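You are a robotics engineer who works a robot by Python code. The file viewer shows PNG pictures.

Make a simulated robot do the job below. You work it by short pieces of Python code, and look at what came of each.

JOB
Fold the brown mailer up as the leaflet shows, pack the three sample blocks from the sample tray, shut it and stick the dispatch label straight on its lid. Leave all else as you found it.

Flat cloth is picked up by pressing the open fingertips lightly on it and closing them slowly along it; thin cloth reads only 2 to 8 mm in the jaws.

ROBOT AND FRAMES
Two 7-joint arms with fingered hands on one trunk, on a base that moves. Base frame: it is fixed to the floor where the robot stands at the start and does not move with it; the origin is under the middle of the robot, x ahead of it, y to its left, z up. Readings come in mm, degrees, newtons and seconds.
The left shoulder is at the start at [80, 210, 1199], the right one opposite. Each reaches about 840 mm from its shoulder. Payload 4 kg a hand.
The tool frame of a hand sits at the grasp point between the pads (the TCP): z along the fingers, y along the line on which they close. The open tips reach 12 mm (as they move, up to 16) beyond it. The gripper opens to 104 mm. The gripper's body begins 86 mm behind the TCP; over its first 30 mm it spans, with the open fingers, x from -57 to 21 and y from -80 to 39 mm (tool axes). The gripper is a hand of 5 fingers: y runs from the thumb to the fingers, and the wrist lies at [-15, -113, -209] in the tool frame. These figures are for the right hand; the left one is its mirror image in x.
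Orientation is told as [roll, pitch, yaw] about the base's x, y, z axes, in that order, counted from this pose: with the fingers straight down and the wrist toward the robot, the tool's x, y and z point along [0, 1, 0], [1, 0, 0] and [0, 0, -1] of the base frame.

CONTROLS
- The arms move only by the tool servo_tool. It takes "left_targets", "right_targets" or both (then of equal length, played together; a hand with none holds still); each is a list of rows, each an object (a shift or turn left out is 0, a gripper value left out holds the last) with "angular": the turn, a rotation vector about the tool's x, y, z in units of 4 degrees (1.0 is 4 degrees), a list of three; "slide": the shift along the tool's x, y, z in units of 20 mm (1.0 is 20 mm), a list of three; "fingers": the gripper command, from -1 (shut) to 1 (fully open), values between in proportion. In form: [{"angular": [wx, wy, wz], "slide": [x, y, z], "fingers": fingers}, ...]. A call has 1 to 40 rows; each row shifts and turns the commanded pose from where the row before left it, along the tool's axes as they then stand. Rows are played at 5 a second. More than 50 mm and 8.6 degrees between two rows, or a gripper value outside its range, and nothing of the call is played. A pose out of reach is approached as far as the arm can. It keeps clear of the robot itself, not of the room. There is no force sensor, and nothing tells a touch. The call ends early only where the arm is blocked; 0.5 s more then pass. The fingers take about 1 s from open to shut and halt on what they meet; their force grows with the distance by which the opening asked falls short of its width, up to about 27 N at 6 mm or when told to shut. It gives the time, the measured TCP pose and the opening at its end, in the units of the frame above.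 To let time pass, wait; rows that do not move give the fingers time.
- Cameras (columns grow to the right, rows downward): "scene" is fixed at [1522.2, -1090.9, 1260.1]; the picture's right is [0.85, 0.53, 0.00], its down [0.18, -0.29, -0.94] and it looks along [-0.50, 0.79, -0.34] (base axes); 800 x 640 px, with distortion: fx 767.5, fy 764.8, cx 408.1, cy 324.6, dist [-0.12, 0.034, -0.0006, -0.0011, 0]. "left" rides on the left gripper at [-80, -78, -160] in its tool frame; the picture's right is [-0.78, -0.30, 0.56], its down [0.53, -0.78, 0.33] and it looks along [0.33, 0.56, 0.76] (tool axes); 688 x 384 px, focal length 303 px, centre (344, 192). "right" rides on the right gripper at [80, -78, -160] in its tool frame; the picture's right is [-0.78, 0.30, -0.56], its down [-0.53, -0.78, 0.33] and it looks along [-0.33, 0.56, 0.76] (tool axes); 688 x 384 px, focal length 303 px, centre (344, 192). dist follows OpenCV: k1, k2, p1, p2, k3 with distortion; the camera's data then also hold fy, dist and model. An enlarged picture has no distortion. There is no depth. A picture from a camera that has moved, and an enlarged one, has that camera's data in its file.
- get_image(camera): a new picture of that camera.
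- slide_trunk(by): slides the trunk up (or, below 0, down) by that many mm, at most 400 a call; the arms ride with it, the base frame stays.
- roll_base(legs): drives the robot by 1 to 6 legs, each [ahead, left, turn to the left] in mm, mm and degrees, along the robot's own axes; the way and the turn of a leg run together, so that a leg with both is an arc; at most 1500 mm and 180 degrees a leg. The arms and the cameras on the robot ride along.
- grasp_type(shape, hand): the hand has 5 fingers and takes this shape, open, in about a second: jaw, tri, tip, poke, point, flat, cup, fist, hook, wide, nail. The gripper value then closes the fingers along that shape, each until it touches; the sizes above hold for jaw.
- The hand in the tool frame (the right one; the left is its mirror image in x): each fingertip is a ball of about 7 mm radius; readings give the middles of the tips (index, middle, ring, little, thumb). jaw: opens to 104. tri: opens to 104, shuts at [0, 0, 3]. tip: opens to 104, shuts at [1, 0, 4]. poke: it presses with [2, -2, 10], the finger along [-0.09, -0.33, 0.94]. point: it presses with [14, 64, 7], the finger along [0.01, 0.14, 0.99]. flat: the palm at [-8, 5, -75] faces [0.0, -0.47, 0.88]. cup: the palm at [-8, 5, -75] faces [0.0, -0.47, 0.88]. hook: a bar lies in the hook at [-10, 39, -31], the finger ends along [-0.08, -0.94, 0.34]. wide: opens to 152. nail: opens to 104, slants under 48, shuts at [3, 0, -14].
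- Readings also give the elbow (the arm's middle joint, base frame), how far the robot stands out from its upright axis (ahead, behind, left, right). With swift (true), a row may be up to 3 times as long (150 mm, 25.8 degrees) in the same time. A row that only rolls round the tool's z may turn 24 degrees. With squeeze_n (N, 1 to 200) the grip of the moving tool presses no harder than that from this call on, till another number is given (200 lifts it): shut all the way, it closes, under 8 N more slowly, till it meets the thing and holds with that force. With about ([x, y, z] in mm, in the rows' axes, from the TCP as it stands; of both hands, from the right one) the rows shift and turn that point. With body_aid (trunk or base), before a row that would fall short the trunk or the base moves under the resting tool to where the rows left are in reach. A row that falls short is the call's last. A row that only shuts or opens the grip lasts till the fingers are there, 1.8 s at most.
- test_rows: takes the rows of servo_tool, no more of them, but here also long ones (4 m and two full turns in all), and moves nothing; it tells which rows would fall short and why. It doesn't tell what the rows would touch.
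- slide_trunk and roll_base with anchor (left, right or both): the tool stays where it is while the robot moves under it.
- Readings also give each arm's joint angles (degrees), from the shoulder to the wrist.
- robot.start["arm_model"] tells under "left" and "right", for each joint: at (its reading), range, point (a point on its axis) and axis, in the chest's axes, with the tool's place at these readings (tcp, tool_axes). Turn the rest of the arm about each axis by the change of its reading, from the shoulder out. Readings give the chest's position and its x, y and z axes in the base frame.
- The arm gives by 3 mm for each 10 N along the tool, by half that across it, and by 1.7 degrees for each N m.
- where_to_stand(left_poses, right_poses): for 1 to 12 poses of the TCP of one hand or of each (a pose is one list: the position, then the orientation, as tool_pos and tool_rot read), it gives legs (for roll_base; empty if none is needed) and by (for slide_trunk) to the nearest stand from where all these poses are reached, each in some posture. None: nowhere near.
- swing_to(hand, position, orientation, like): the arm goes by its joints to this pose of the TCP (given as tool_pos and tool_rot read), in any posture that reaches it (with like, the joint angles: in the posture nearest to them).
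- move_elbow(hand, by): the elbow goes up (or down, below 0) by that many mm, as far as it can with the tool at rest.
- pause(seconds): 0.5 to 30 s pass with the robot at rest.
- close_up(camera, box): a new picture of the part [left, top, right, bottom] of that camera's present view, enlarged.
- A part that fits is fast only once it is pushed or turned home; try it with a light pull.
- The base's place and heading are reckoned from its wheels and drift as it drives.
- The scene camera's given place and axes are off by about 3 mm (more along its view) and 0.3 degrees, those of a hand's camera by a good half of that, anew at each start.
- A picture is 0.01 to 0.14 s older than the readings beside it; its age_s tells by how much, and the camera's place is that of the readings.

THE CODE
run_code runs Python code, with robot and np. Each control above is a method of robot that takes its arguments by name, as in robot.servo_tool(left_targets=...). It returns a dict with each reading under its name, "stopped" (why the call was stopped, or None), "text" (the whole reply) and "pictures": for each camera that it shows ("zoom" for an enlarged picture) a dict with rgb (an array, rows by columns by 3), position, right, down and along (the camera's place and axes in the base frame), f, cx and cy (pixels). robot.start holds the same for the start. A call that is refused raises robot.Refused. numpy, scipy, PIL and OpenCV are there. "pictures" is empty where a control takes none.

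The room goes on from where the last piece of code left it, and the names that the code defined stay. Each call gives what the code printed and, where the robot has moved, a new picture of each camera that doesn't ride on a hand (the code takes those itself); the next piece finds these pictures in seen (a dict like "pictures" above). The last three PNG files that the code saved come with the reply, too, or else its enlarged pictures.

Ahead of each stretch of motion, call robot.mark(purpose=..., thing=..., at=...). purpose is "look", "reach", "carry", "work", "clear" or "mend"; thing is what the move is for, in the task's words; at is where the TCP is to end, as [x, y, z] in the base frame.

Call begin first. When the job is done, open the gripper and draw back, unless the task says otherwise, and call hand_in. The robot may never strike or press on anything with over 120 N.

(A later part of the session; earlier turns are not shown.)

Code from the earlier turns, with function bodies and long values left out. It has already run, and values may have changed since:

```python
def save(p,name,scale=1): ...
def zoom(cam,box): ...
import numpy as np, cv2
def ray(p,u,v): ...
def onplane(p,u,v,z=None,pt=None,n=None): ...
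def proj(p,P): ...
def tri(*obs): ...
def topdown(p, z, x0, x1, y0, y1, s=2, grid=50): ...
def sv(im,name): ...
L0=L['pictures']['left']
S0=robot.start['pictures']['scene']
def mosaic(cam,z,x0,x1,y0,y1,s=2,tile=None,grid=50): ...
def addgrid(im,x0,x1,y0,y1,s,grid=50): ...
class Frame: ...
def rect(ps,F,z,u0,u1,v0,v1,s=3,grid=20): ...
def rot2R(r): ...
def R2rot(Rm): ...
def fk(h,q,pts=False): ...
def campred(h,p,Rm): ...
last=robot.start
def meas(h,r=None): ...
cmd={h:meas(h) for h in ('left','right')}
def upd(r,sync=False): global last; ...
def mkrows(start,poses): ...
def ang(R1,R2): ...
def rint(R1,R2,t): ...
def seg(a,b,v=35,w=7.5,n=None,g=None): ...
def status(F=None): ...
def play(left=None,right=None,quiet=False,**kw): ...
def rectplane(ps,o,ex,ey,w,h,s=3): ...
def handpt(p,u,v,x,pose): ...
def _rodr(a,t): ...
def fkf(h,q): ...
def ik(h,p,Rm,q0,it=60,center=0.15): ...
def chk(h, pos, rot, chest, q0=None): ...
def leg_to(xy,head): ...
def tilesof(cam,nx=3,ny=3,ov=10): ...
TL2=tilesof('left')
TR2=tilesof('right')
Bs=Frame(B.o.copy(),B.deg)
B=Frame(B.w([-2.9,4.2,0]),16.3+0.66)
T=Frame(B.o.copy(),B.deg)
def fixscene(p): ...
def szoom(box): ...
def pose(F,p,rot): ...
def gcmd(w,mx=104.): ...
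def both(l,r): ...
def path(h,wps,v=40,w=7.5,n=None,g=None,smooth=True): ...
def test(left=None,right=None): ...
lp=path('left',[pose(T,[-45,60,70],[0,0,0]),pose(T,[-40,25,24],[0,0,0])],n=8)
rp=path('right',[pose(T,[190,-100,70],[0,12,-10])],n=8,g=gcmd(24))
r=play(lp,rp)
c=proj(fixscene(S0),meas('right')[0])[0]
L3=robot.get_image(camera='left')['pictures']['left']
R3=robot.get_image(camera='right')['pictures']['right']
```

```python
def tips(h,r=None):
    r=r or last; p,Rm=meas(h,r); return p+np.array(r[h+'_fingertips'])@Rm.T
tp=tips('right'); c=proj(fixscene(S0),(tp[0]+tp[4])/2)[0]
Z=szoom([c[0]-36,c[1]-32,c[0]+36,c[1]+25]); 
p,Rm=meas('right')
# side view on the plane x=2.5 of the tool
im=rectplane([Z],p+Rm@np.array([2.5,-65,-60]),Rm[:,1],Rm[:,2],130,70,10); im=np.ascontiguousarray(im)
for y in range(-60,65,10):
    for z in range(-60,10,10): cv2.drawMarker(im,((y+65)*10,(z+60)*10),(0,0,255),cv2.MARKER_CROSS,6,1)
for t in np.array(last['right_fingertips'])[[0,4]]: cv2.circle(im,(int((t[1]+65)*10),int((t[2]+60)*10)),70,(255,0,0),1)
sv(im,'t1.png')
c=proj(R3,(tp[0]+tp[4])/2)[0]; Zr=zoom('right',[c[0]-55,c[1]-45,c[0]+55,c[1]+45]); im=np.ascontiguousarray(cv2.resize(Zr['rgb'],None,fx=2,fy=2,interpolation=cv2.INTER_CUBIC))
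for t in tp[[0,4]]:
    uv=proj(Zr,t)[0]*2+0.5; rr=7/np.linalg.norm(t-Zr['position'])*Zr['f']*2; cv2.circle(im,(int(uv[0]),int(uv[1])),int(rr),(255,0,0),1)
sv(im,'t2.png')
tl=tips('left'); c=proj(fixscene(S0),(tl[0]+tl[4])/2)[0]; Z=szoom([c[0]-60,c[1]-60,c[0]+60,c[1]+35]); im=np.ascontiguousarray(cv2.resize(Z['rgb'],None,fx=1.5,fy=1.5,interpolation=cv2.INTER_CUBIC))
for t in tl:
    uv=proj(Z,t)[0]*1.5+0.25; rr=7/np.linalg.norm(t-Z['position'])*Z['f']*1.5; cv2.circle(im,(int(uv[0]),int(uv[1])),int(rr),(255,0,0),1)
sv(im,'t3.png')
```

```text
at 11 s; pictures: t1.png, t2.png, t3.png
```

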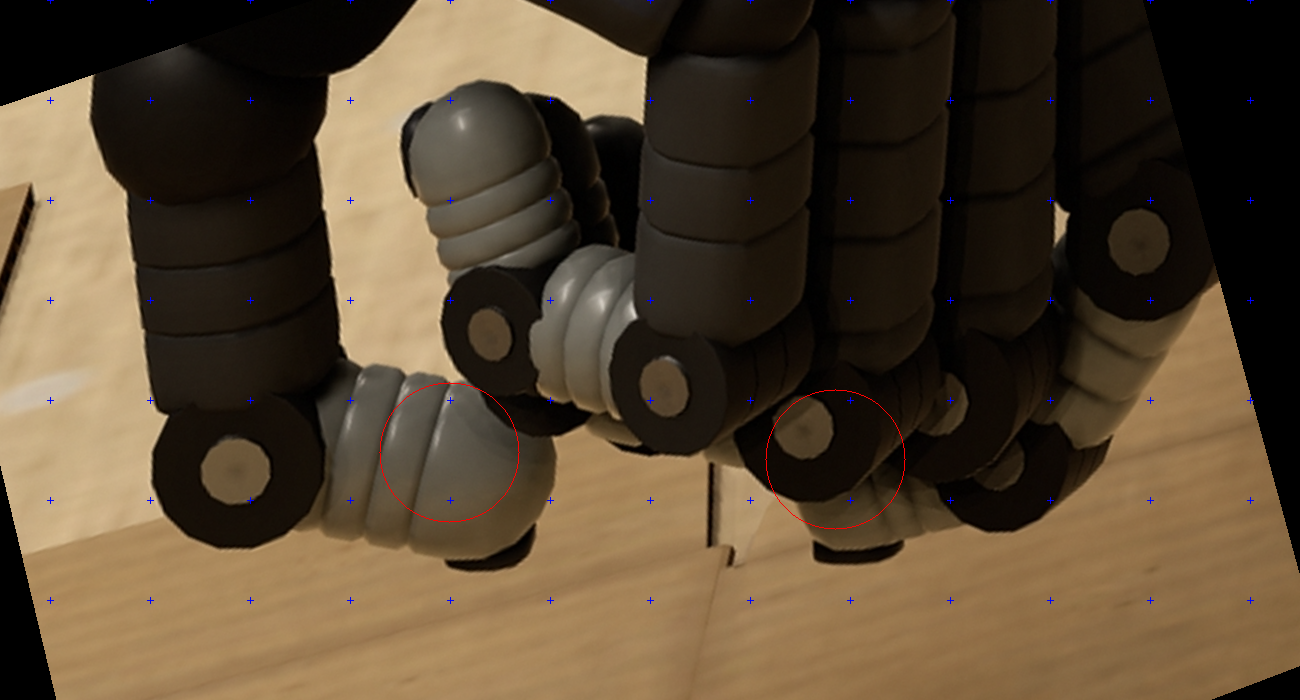

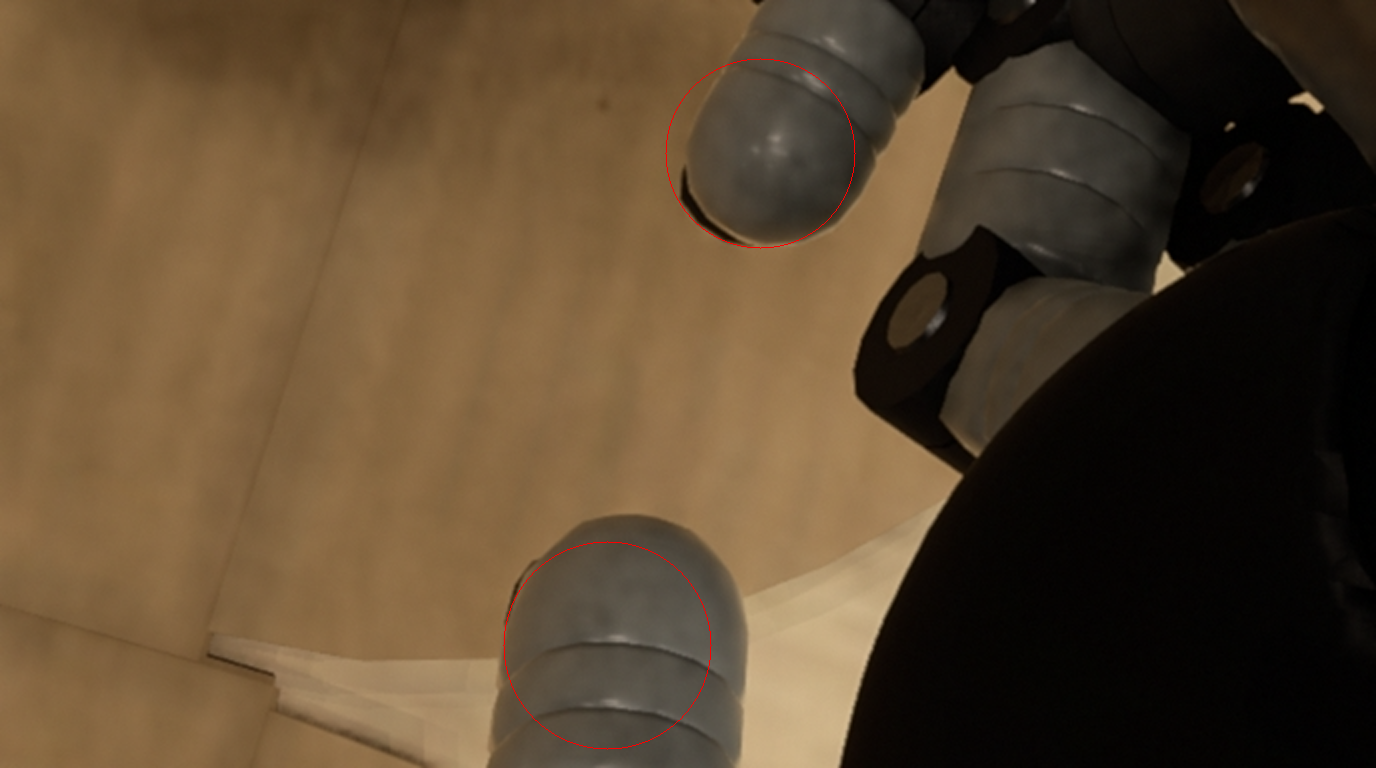

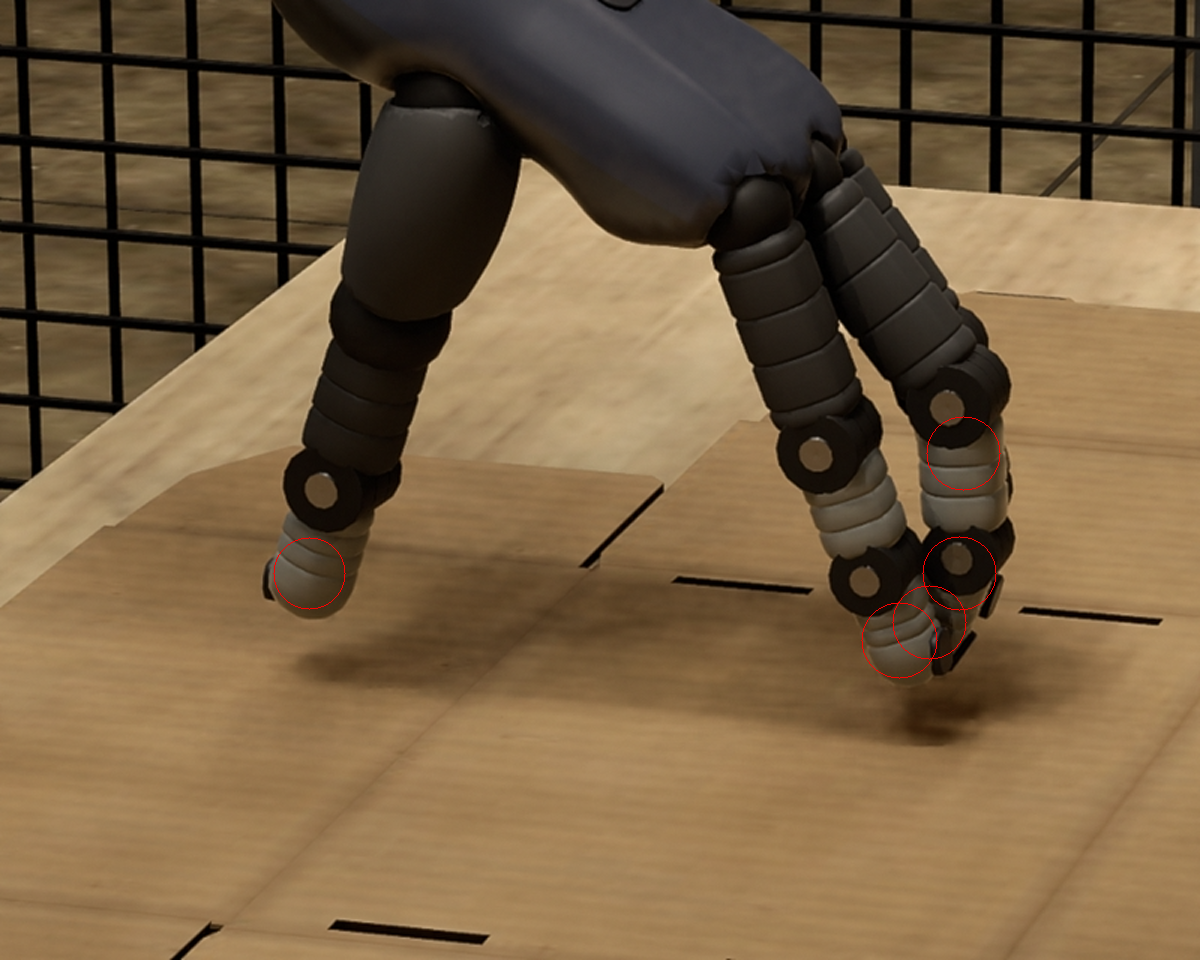

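```python
robot.mark(purpose='reach',thing='brown mailer',at=[float(x) for x in T.w([-40,25,11])])
r=play(left=path('left',[pose(T,[-40,25,15],[0,0,0]),pose(T,[-40,25,10.5],[0,0,0])],n=3)); print(r['left_fingertips'],r['chest position'],r['chest axes'])
print(T.l(tips('left')))
def overlay(Z,pts=None,lines=None,s=1.5,rad=7):
    im=np.ascontiguousarray(cv2.resize(Z['rgb'],None,fx=s,fy=s,interpolation=cv2.INTER_CUBIC))
    if pts is not None:
        for t in pts:
            uv=(proj(Z,t)[0]+0.5)*s-0.5; rr=rad/np.linalg.norm(t-Z['position'])*Z['f']*s
            if abs(uv[0])<5000 and abs(uv[1])<5000: cv2.circle(im,(int(uv[0]),int(uv[1])),int(rr),(255,0,0),1)
    if lines is not None:
        for Pl in lines:
            Pl=np.array(Pl); uv=(proj(Z,Pl)+0.5)*s-0.5
            for a,b in zip(uv,np.roll(uv,-1,0)):
                if np.abs(np.r_[a,b]).max()<20000: cv2.line(im,(int(round(a[0])),int(round(a[1]))),(int(round(b[0])),int(round(b[1]))),(0,255,255),1,cv2.LINE_AA)
    return im
def sview(P,half=60):
    c=proj(fixscene(S0),P)[0]; return szoom([max(0,c[0]-half),max(0,c[1]-half*0.8),min(800,c[0]+half),min(640,c[1]+half*0.8)])
sv(overlay(sview(meas('left')[0]+[0,0,20]),tips('left')),'t1.png')
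```

```text
left tcp [-39.4  27.3  16.2] err [0.6 2.3 5.7] aerr 0.5 w 103.6 jaw q [-23.   7. -14. 103. -20. -79.  35.] elb [-376.  208.  100.]
right tcp [ 190.4 -102.1   67. ] err [ 0.4 -2.1 -3. ] aerr 0.3 w 23.3 nail q [ 10.  68. -66.  46.  40. -72.  44.] elb [-128. -276.  282.]
[[-6.4, 57.9, 2.3], [10.6, 59.3, 2.6], [28.6, 60.0, -0.2], [42.4, 56.9, -19.4], [0.2, -59.3, 1.8]] [352.1, -109.3, 1200.1] [[0.9567, 0.2911, -0.0017], [-0.2911, 0.9567, 0.0002], [0.0017, 0.0003, 1.0]]
[[ 18.5  21.1  14.4]
 [ 19.9  38.1  14.1]
 [ 20.5  56.1  16.9]
 [ 17.2  69.9  36.1]
 [-98.7  27.4  13.9]]
at 12 s; pictures: scene, t1.png
```

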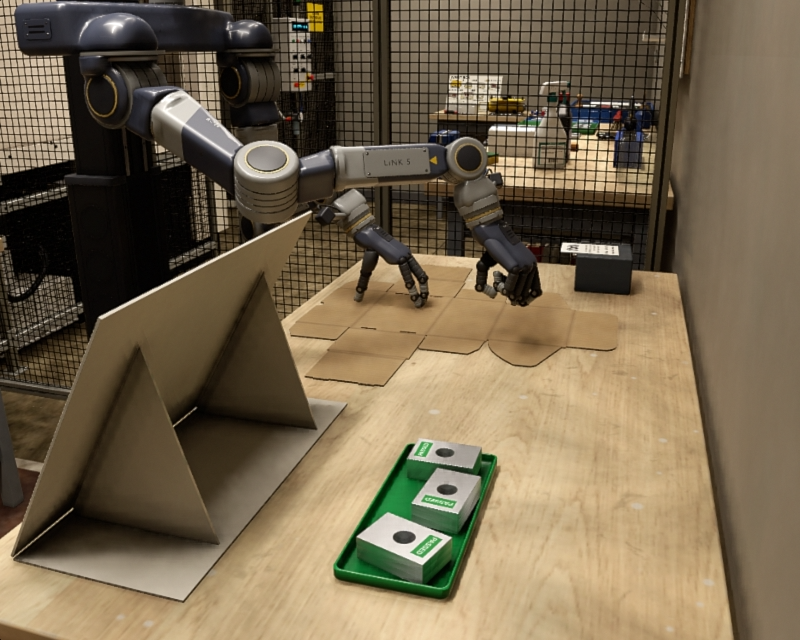

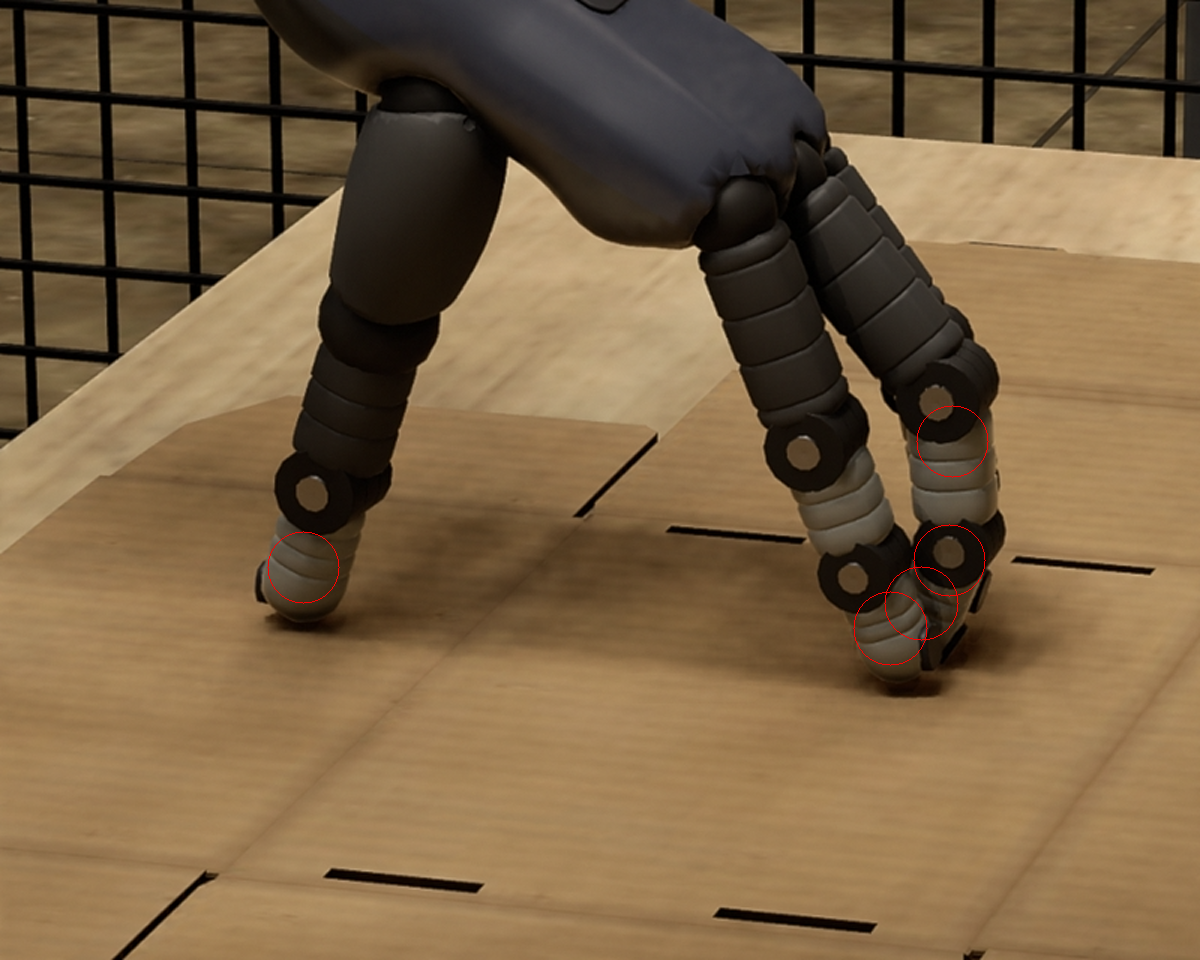

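```python
robot.mark(purpose='work',thing='brown mailer',at=[float(x) for x in T.w([-110,55,11])])
r=play(left=path('left',[pose(T,[-110,55,11],[0,0,0])],n=6)); print(r['left_fingertips'])
print(T.l(tips('left')))
L4=robot.get_image(camera='left')['pictures']['left']; R4=robot.get_image(camera='right')['pictures']['right']
B=Frame(T.w([-70,30,0]),T.deg)
tiles=[szoom(b) for b in ([230,290,365,390],[240,240,375,340],[350,240,485,340],[350,290,485,390],[450,280,585,380],[450,240,585,340])]
sv(rect(tiles,B,3,-220,400,-340,340,s=1.8),'t1.png')
save(L4,'l.png',2); save(R4,'r.png',2)
```

```text
left tcp [-107.8   56.3   15.8] err [2.2 1.3 4.8] aerr 0.9 w 103.8 jaw q [-23.  -8. -14. 117. -24. -78.  36.] elb [-450.  235.  106.]
right tcp [ 190.9 -102.1   66.6] err [ 0.9 -2.1 -3.4] aerr 0.3 w 23.3 nail q [ 10.  68. -66.  46.  40. -72.  44.] elb [-128. -276.  282.]
[[-6.4, 57.9, 2.3], [10.9, 58.8, 3.9], [28.6, 60.0, -0.2], [42.4, 56.9, -19.4], [0.2, -59.3, 1.8]]
[[ -49.9   49.8   14.4]
 [ -49.    67.1   12.8]
 [ -47.8   84.8   16.9]
 [ -51.2   98.6   36. ]
 [-167.1   56.5   13.1]]
at 14 s; pictures: scene, t1.png, l.png, r.png
```

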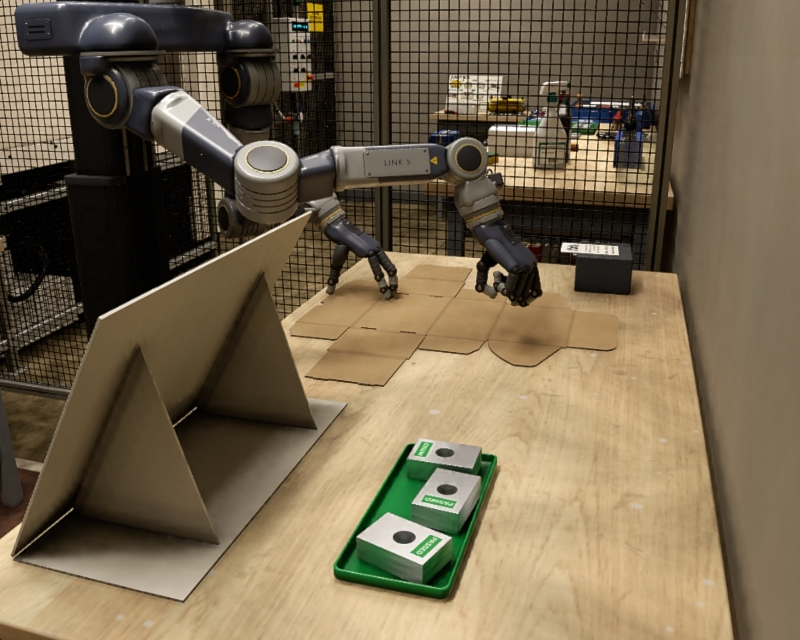

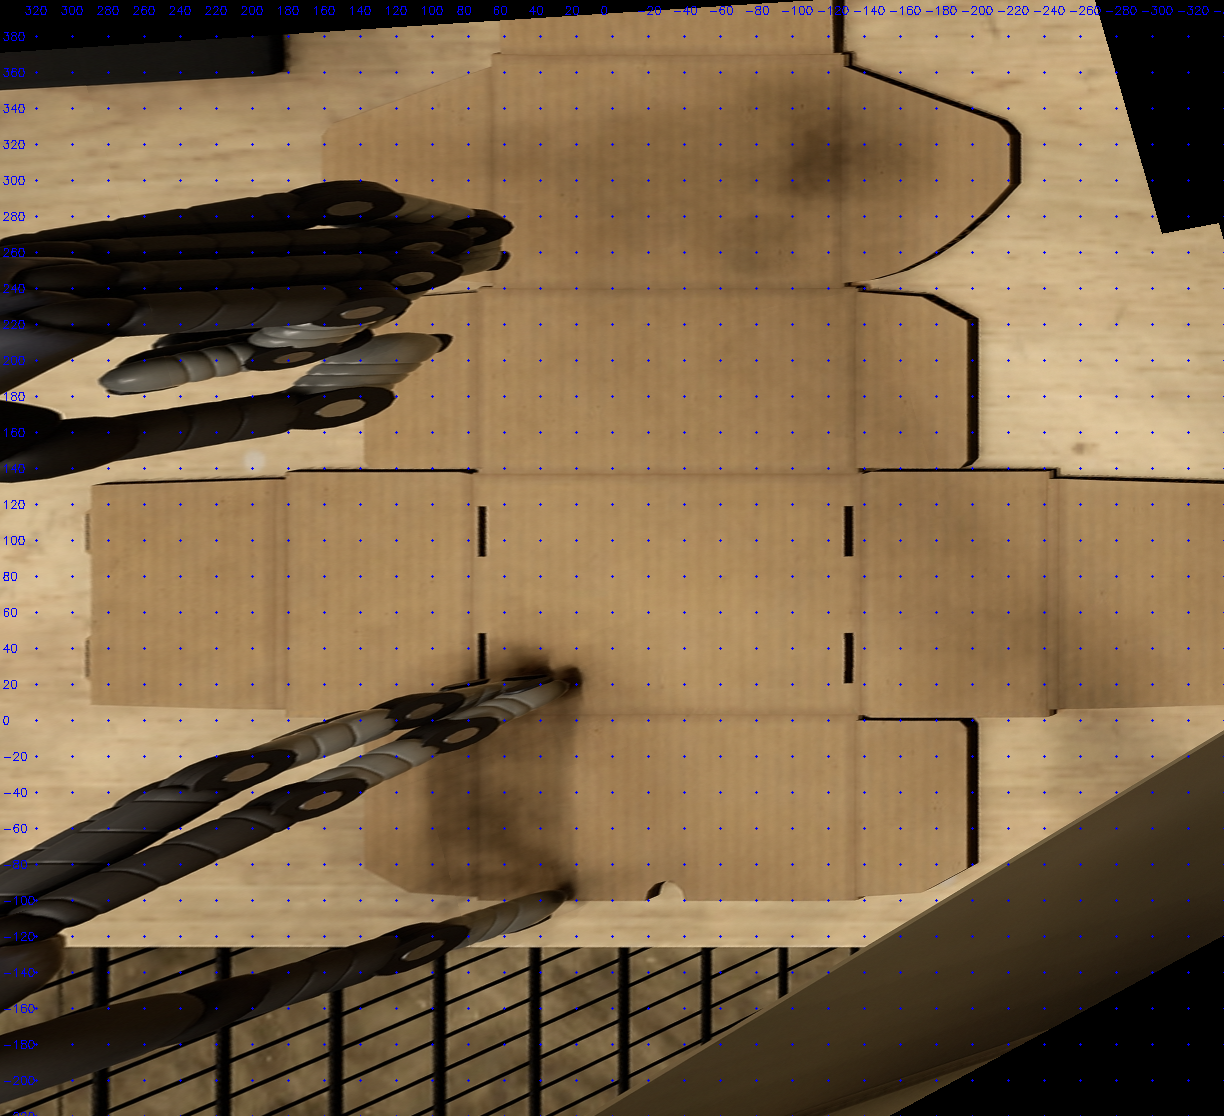

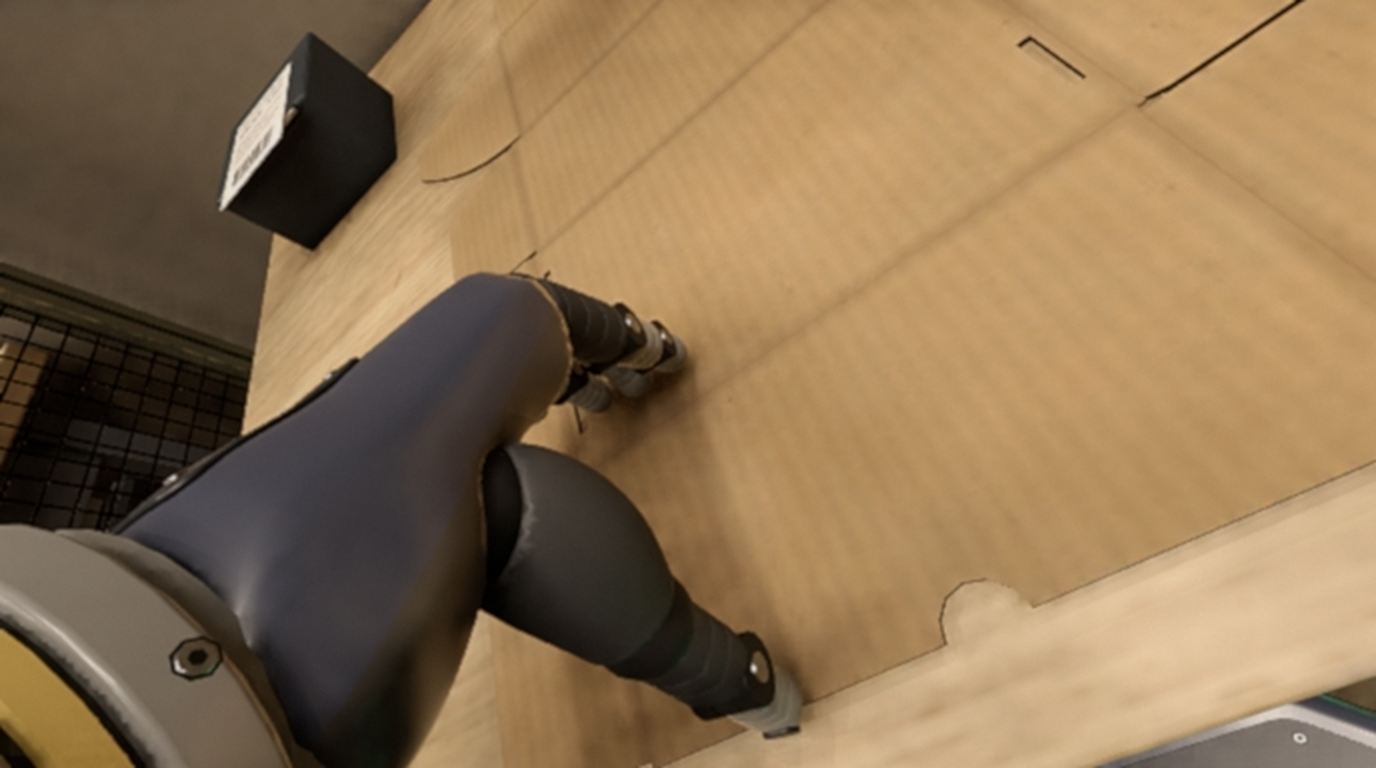

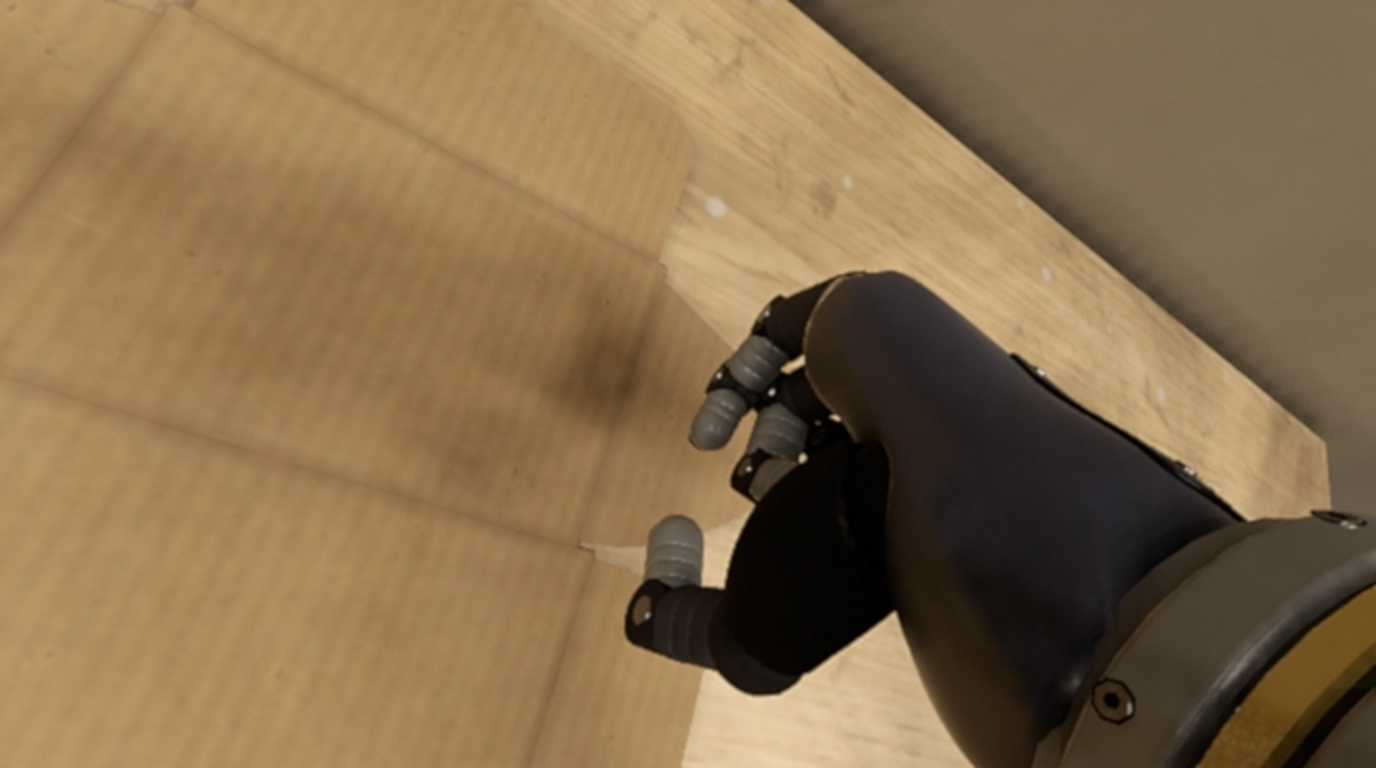

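```python
B=Frame(T.o.copy(),T.deg)
lp=path('left',[pose(T,[-105,52,26],[0,-2,0]),pose(T,[-42,25,25],[0,-2,0])],n=4)
rp=path('right',[pose(T,[215,-118,50],[0,6,-12])],n=4,g=gcmd(42))
test(lp,rp)
robot.mark(purpose='mend',thing='brown mailer',at=[float(x) for x in lp[-1][0]])
r=play(lp,rp); print(r['right_fingertips'],r['right_grip_width'])
robot.mark(purpose='reach',thing='brown mailer',at=[float(x) for x in rp[-1][0]])
r=upd(robot.slide_trunk(by=-85,anchor='both')); print(r['text']); status()
sv(overlay(sview(meas('right')[0]+[0,0,10],50),tips('right')),'t1.png')
```

```text
TEST every row is in reach
left fingertips at the last pose, as now bent (base frame): [[813.0, 52.0, 823.0], [809.0, 69.0, 822.0], [805.0, 85.0, 826.0], [797.0, 99.0, 845.0], [699.0, 24.0, 820.0]]
right fingertips at the last pose, as now bent (base frame): [[1065.0, -18.0, 859.0], [1047.0, -31.0, 895.0], [1046.0, -48.0, 904.0], [1047.0, -60.0, 909.0], [1027.0, -22.0, 864.0]]
left tcp [-43.1  27.7  26.6] err [-1.1  2.7  1.6] aerr 0.3 w 103.8 jaw q [-23.   7. -14. 106. -21. -80.  35.] elb [-381.  210.  100.]
right tcp [ 215.9 -118.9   48.8] err [ 0.9 -0.9 -1.2] aerr 0.2 w 41.7 nail q [ 11.  66. -69.  44.  36. -64.  48.] elb [-130. -280.  275.]
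[[0.9, 28.0, -13.7], [-9.0, -4.3, -46.8], [-24.9, -7.0, -55.8], [-37.5, -7.7, -60.7], [0.9, -28.5, -15.4]] 41.7
time: 17.6
left_tool_pos: [755.2, 42.8, 824.8]
left_tool_rot: [0.2, -1.8, 16.8]
left_grip_width: 103.8
left_shape: jaw
left_fingertips: [[-6.4, 57.9, 2.3], [10.9, 58.8, 3.9], [28.6, 60.0, -0.2], [42.4, 56.9, -19.4], [0.5, -59.6, 2.6]]
left_joint angles: [-23.8, 17.1, -14.2, 113.6, -19.2, -97.9, 30.1]
left_elbow: [433.2, 109.7, 823.3]
right_tool_pos: [1045.8, -21.2, 847.5]
right_tool_rot: [0.0, 5.8, 5.1]
right_grip_width: 41.7
right_shape: nail
right_fingertips: [[0.9, 28.0, -13.7], [-9.0, -4.3, -46.8], [-24.9, -7.0, -55.8], [-37.5, -7.7, -60.7], [0.9, -28.5, -15.4]]
right_joint angles: [12.3, 73.8, -66.1, 50.1, 40.0, -74.6, 46.2]
right_elbow: [772.3, -281.4, 1024.0]
trunk travel left (down, up): [-489.0, 351.0]
robot x, y, heading: [349.8, -109.3, 16.8]
stands out: [763.0, 270.0, 295.0, 365.0]
chest position: [353.0, -110.0, 1115.4]
chest axes: [[0.9567, 0.291, -0.0029], [-0.291, 0.9567, 0.0004], [0.0028, 0.0005, 1.0]]
left tcp [-43.4  27.9  26.8] err [-1.4  2.9  1.8] aerr 0.3 w 103.8 jaw q [-24.  17. -14. 114. -19. -98.  30.] elb [-332.  186.   25.]
right tcp [ 215.9 -118.1   49.5] err [ 0.9 -0.1 -0.5] aerr 0.2 w 41.7 nail q [ 12.  74. -66.  50.  40. -75.  46.] elb [-122. -287.  226.]
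at 18 s; pictures: scene, t1.png
```

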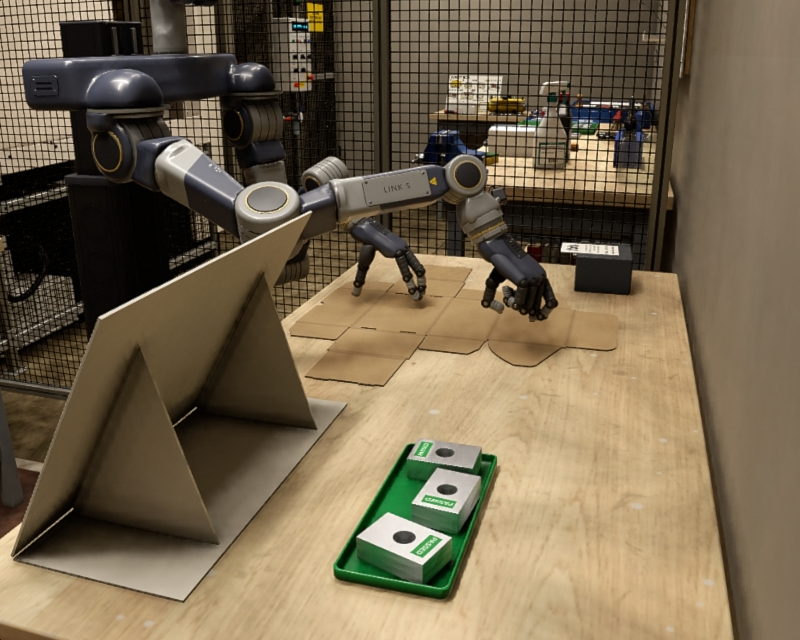

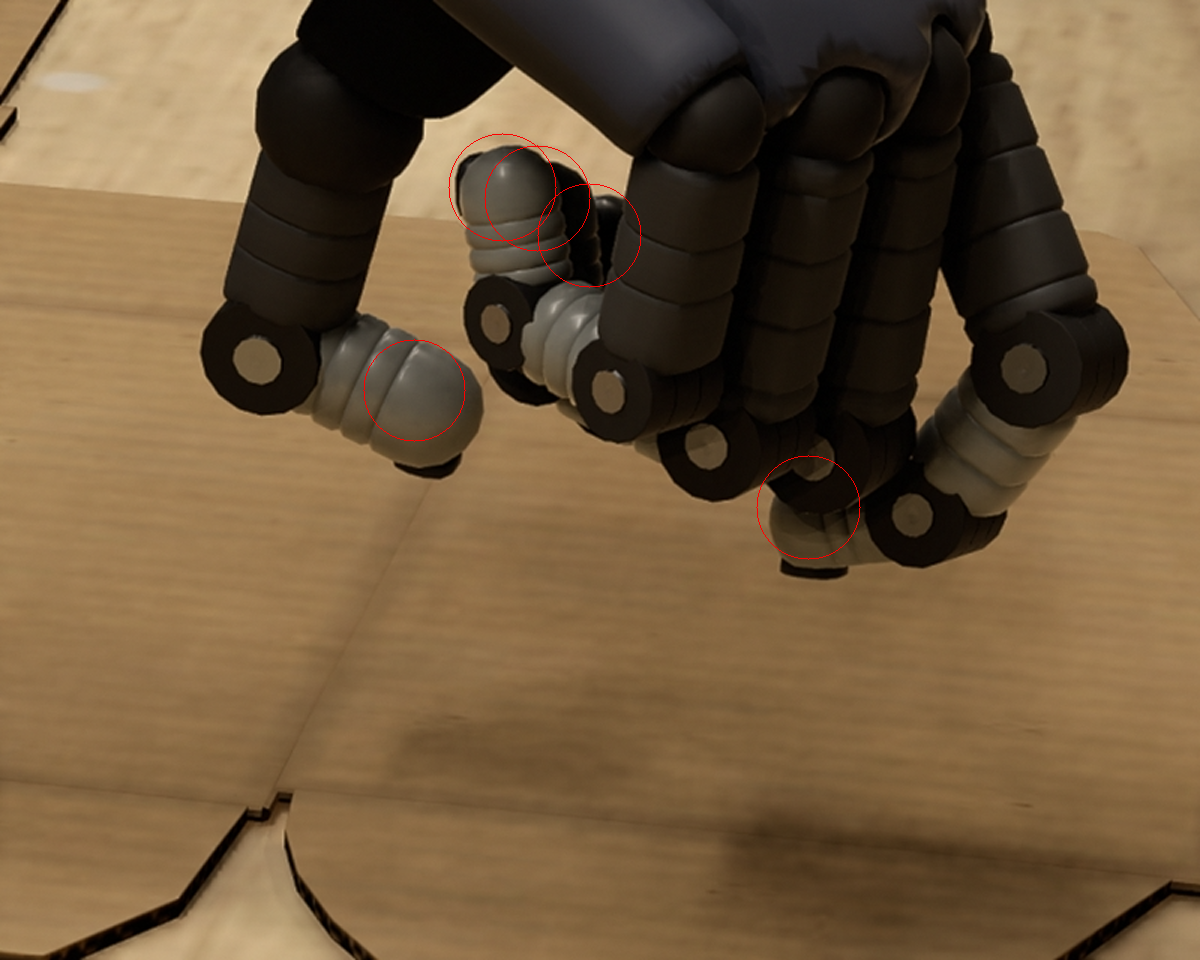

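```python
def pose_at(F,P,rot,c):
    Rm=F.R@rot2R(rot); return (F.w(P)-Rm@np.array(c,float),Rm)
cI=np.array([0.9,28.0,-13.7])
lp=path('left',[pose(T,[-42,25,16],[0,-1,0]),pose(T,[-42,25,10.5],[0,-1,0])],n=5)
rp=path('right',[pose_at(T,[292,-135,32],[0,6,-12],cI),pose_at(T,[295,-136,18],[0,6,-12],cI)],n=5)
test(lp,rp)
robot.mark(purpose='reach',thing='brown mailer',at=[float(x) for x in rp[-1][0]])
r=play(lp,rp); print(T.l(tips('right'))[[0,4]]); print(T.l(tips('left')))
sv(overlay(sview(tips('right')[0],40),tips('right')[[0,4]]),'t1.png')
R5=robot.get_image(camera='right')['pictures']['right']; c=proj(R5,tips('right')[0])[0]; Zr=zoom('right',[c[0]-90,c[1]-60,c[0]+90,c[1]+70])
sv(rect([Zr],T,4,220,340,-200,-60,s=7,grid=10),'t2.png')
```

```text
TEST every row is in reach
left fingertips at the last pose, as now bent (base frame): [[812.0, 54.0, 808.0], [808.0, 70.0, 807.0], [804.0, 87.0, 811.0], [797.0, 100.0, 830.0], [698.0, 25.0, 807.0]]
right fingertips at the last pose, as now bent (base frame): [[1128.0, -17.0, 815.0], [1100.0, -29.0, 851.0], [1099.0, -45.0, 861.0], [1100.0, -57.0, 866.0], [1072.0, -21.0, 822.0]]
left tcp [-42.7  26.   14.5] err [-0.7  1.   4. ] aerr 0.3 w 103.4 jaw q [-24.  16. -14. 112. -19. -96.  31.] elb [-333.  188.   22.]
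right tcp [ 266.8 -131.9    6.7] err [ 0.6 -1.1 -0.6] aerr 0.2 w 41.7 nail q [  2.  76. -63.  22.  42. -60.  35.] elb [-106. -240.  237.]
[[ 295.6 -137.1   17.5]
 [ 240.7 -125.5   24.9]]
[[  15.2   19.5   13.5]
 [  16.2   36.8   11.9]
 [  17.3   54.5   16.1]
 [  13.8   68.3   35.2]
 [-102.6   25.7   11.9]]
at 19 s; pictures: scene, t1.png, t2.png
```

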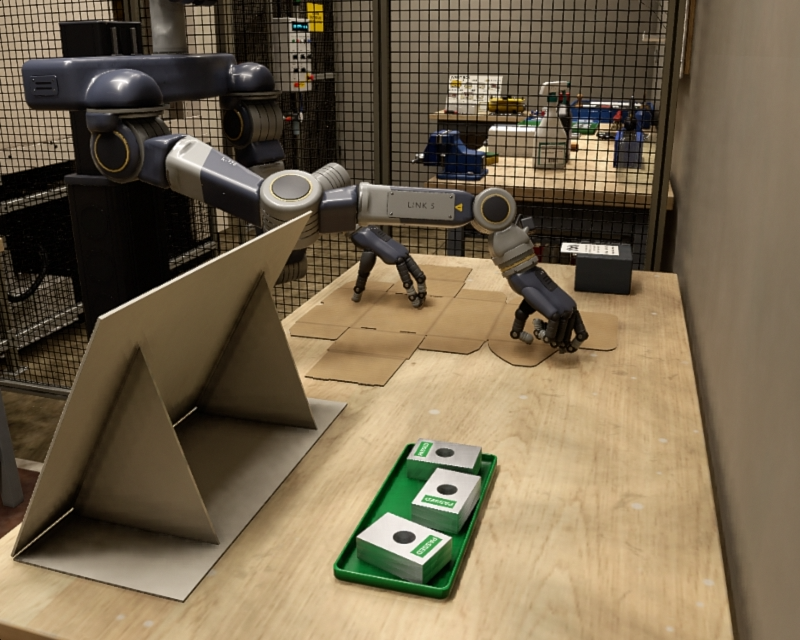

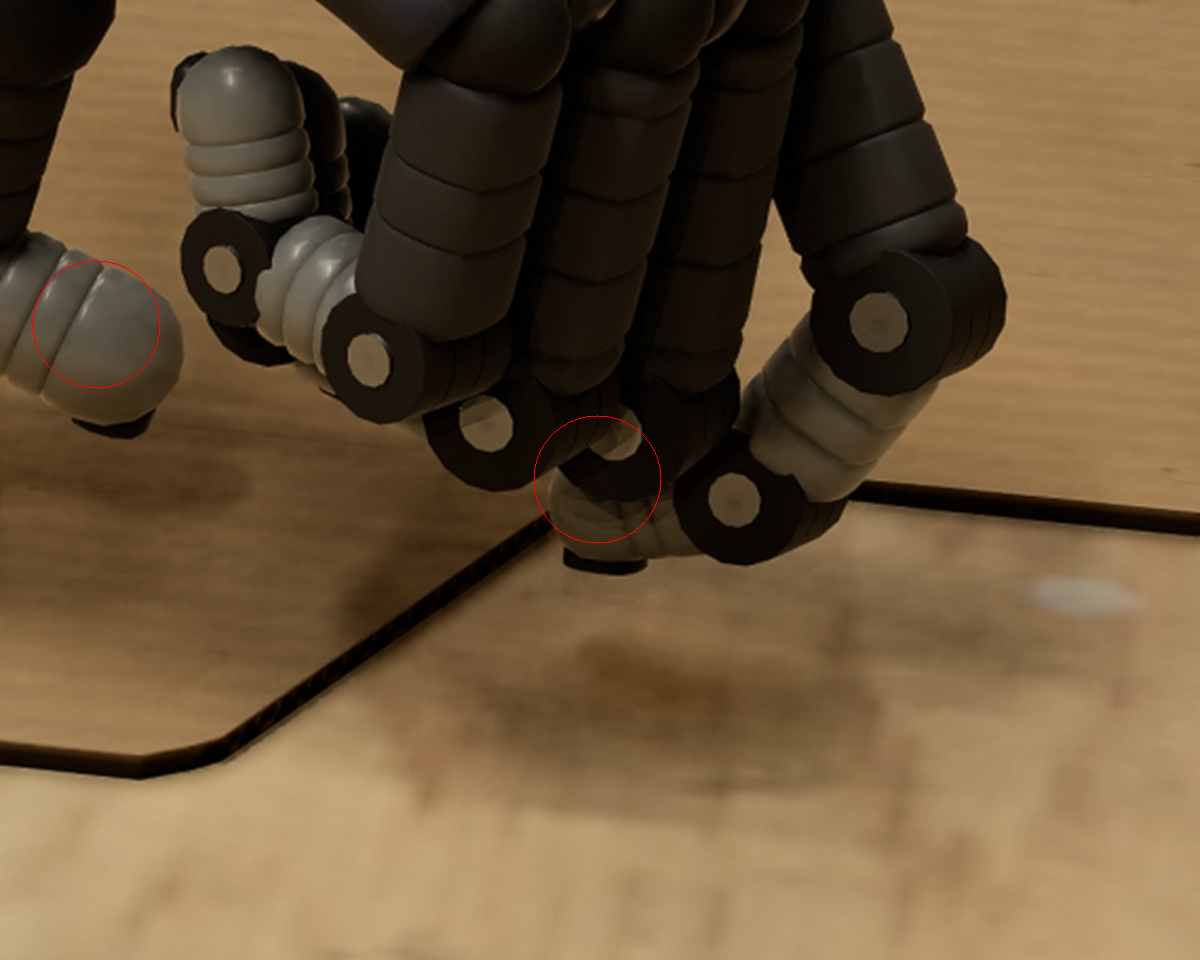

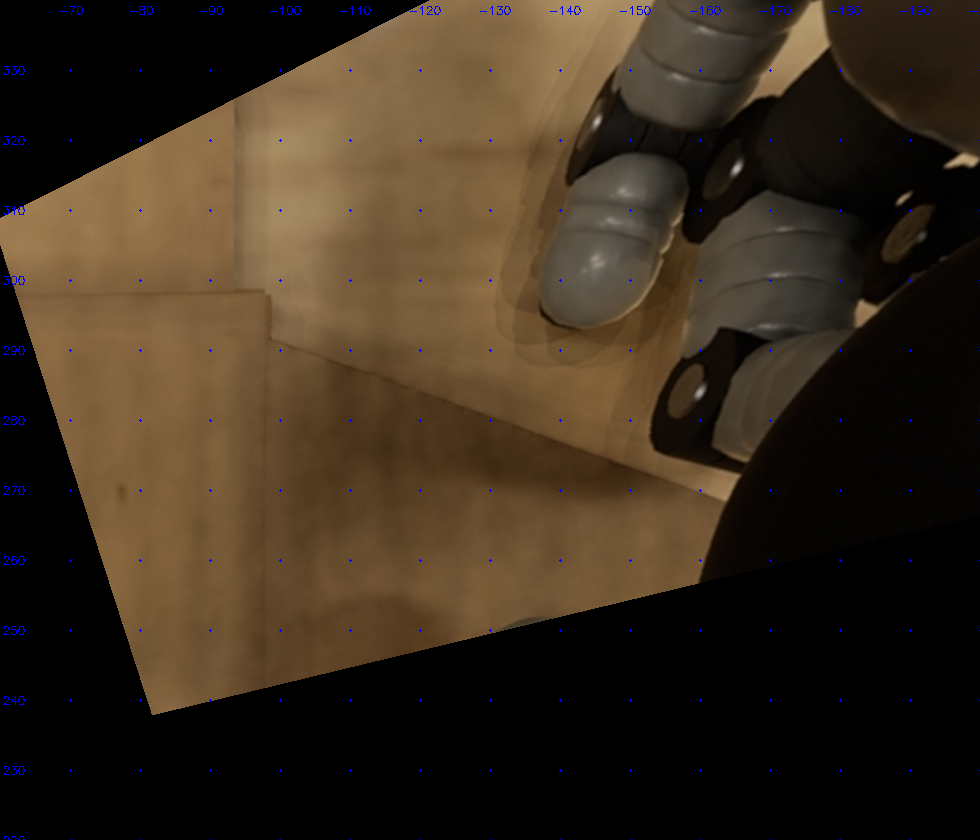

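```python
rp=path('right',[pose_at(T,[291,-135,12],[0,6,-12],cI),pose_at(T,[288,-134.5,9.5],[0,6,-12],cI)],n=3)
r=play(right=rp); print(T.l(tips('right'))[[0,4]],r['right_fingertips'])
sv(overlay(sview(tips('right')[0],33),tips('right')[[0,4]]),'t1.png')
c=proj(robot.get_image(camera='right')['pictures']['right'],tips('right')[0])[0]; Zr=zoom('right',[c[0]-57,c[1]-32,c[0]+57,c[1]+32]); save(Zr,'z1.png',1.5)
```

```text
left tcp [-43.1  25.8  14.7] err [-1.1  0.8  4.2] aerr 0.4 w 97.8 jaw q [-24.  16. -14. 112. -19. -96.  31.] elb [-337.  187.   21.]
right tcp [ 260.9 -130.2   -2.8] err [ 1.7 -0.9 -1.6] aerr 0.2 w 42.0 nail q [  3.  74. -63.  26.  41. -61.  37.] elb [-111. -245.  225.]
[[ 289.7 -135.3    8. ]
 [ 234.9 -123.8   15.4]] [[0.9, 28.0, -13.7], [-9.0, -4.3, -46.8], [-24.9, -7.0, -55.8], [-37.5, -7.7, -60.7], [0.9, -28.5, -15.4]]
at 20 s; pictures: scene, t1.png, z1.png
```

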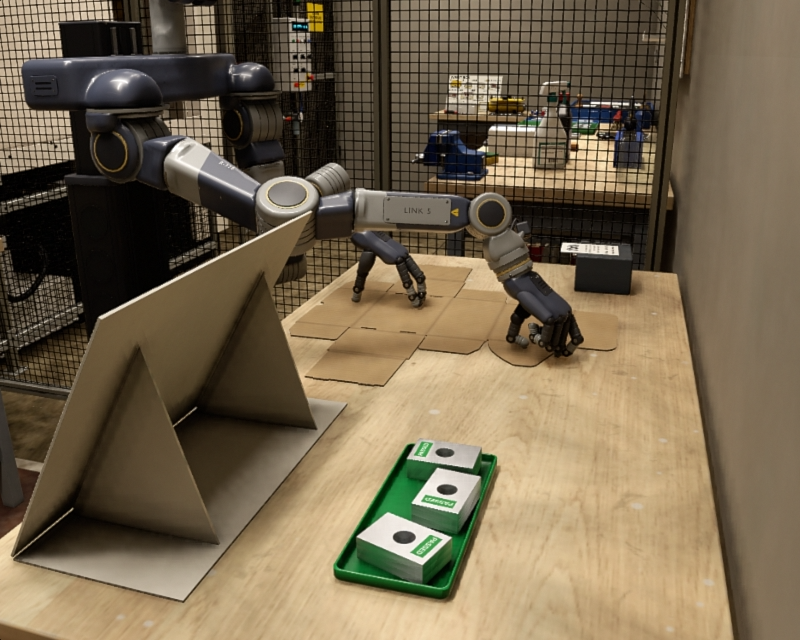

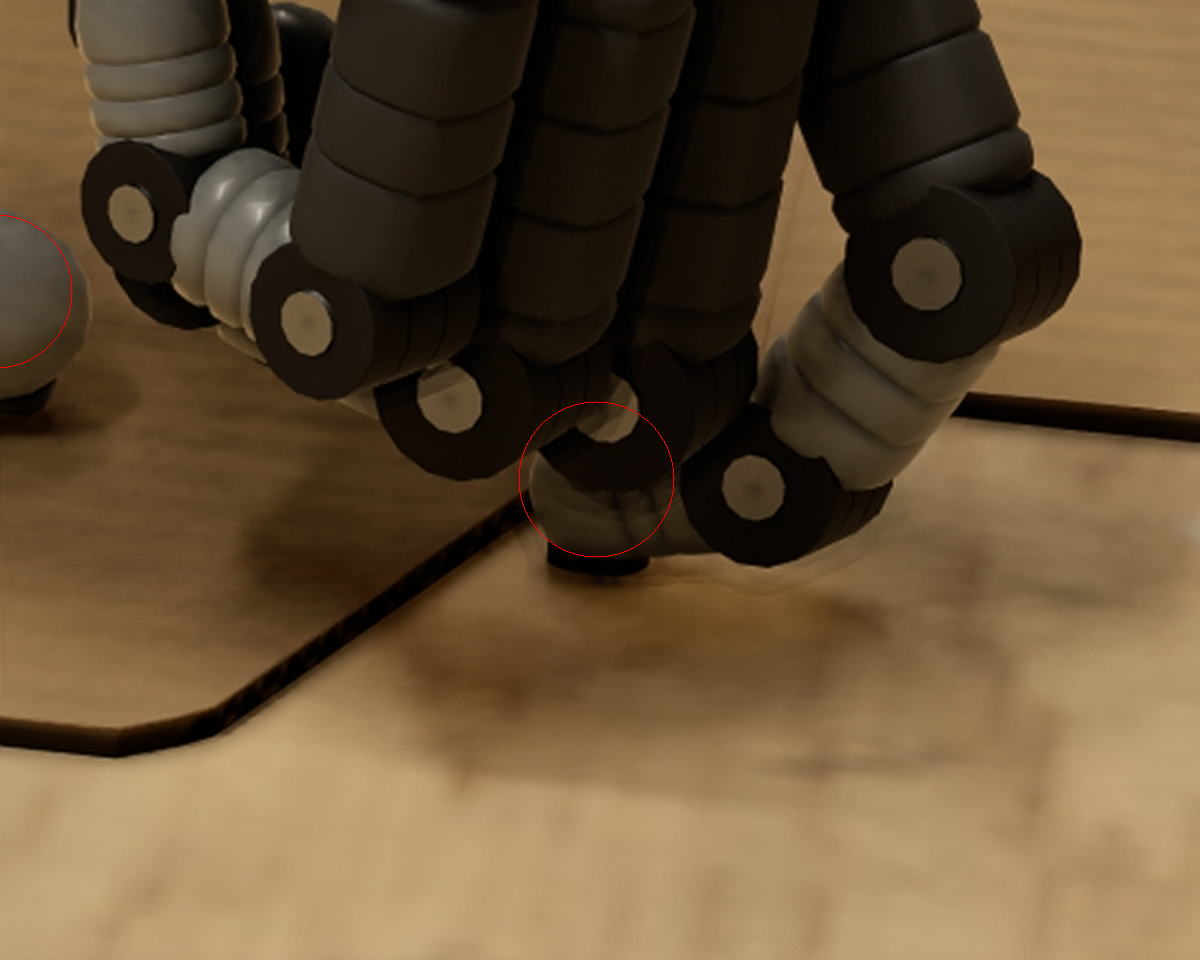

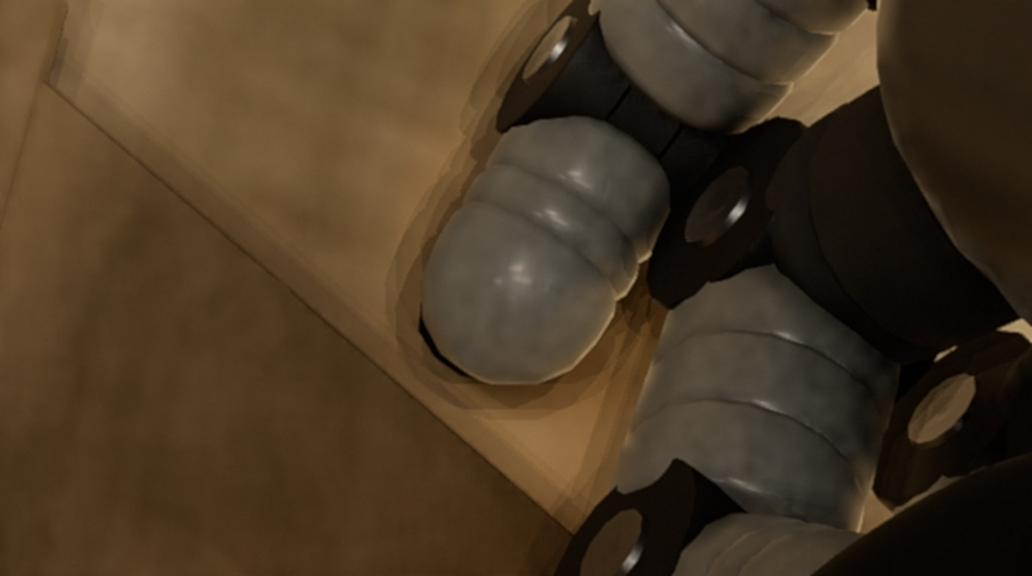

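```python
robot.mark(purpose='work',thing='brown mailer back wall',at=[float(x) for x in T.w([253,-128,-2])])
rp=path('right',[pose_at(T,[280,-132.5,9.0],[0,6,-12],cI)],n=3)
r=play(right=rp); print(T.l(tips('right'))[[0,4]],r['right_fingertips'])
def look2(h,P,half=33,hw=57):
    sv(overlay(sview(P,half)),'t1.png')
    c=proj(robot.get_image(camera=h)['pictures'][h],P)[0]; Zr=zoom(h,[c[0]-hw,c[1]-hw*0.56,c[0]+hw,c[1]+hw*0.56]); save(Zr,'z1.png',1.5); return Zr
Zr=look2('right',tips('right')[0])
```

```text
left tcp [-43.   26.   14.4] err [-1.   1.   3.9] aerr 0.4 w 96.3 jaw q [-24.  16. -14. 112. -19. -96.  31.] elb [-337.  187.   21.]
right tcp [ 252.7 -130.2   -0.3] err [ 1.6 -2.9  1.4] aerr 0.4 w 43.7 nail q [  5.  73. -64.  31.  40. -62.  39.] elb [-117. -254.  220.]
[[ 283.5 -135.3   10.8]
 [ 226.1 -124.6   17.5]] [[1.4, 29.9, -14.1], [-9.0, -4.3, -46.8], [-24.9, -7.0, -55.8], [-37.5, -7.7, -60.7], [0.1, -28.8, -15.1]]
at 23 s; pictures: scene, t1.png, z1.png
```

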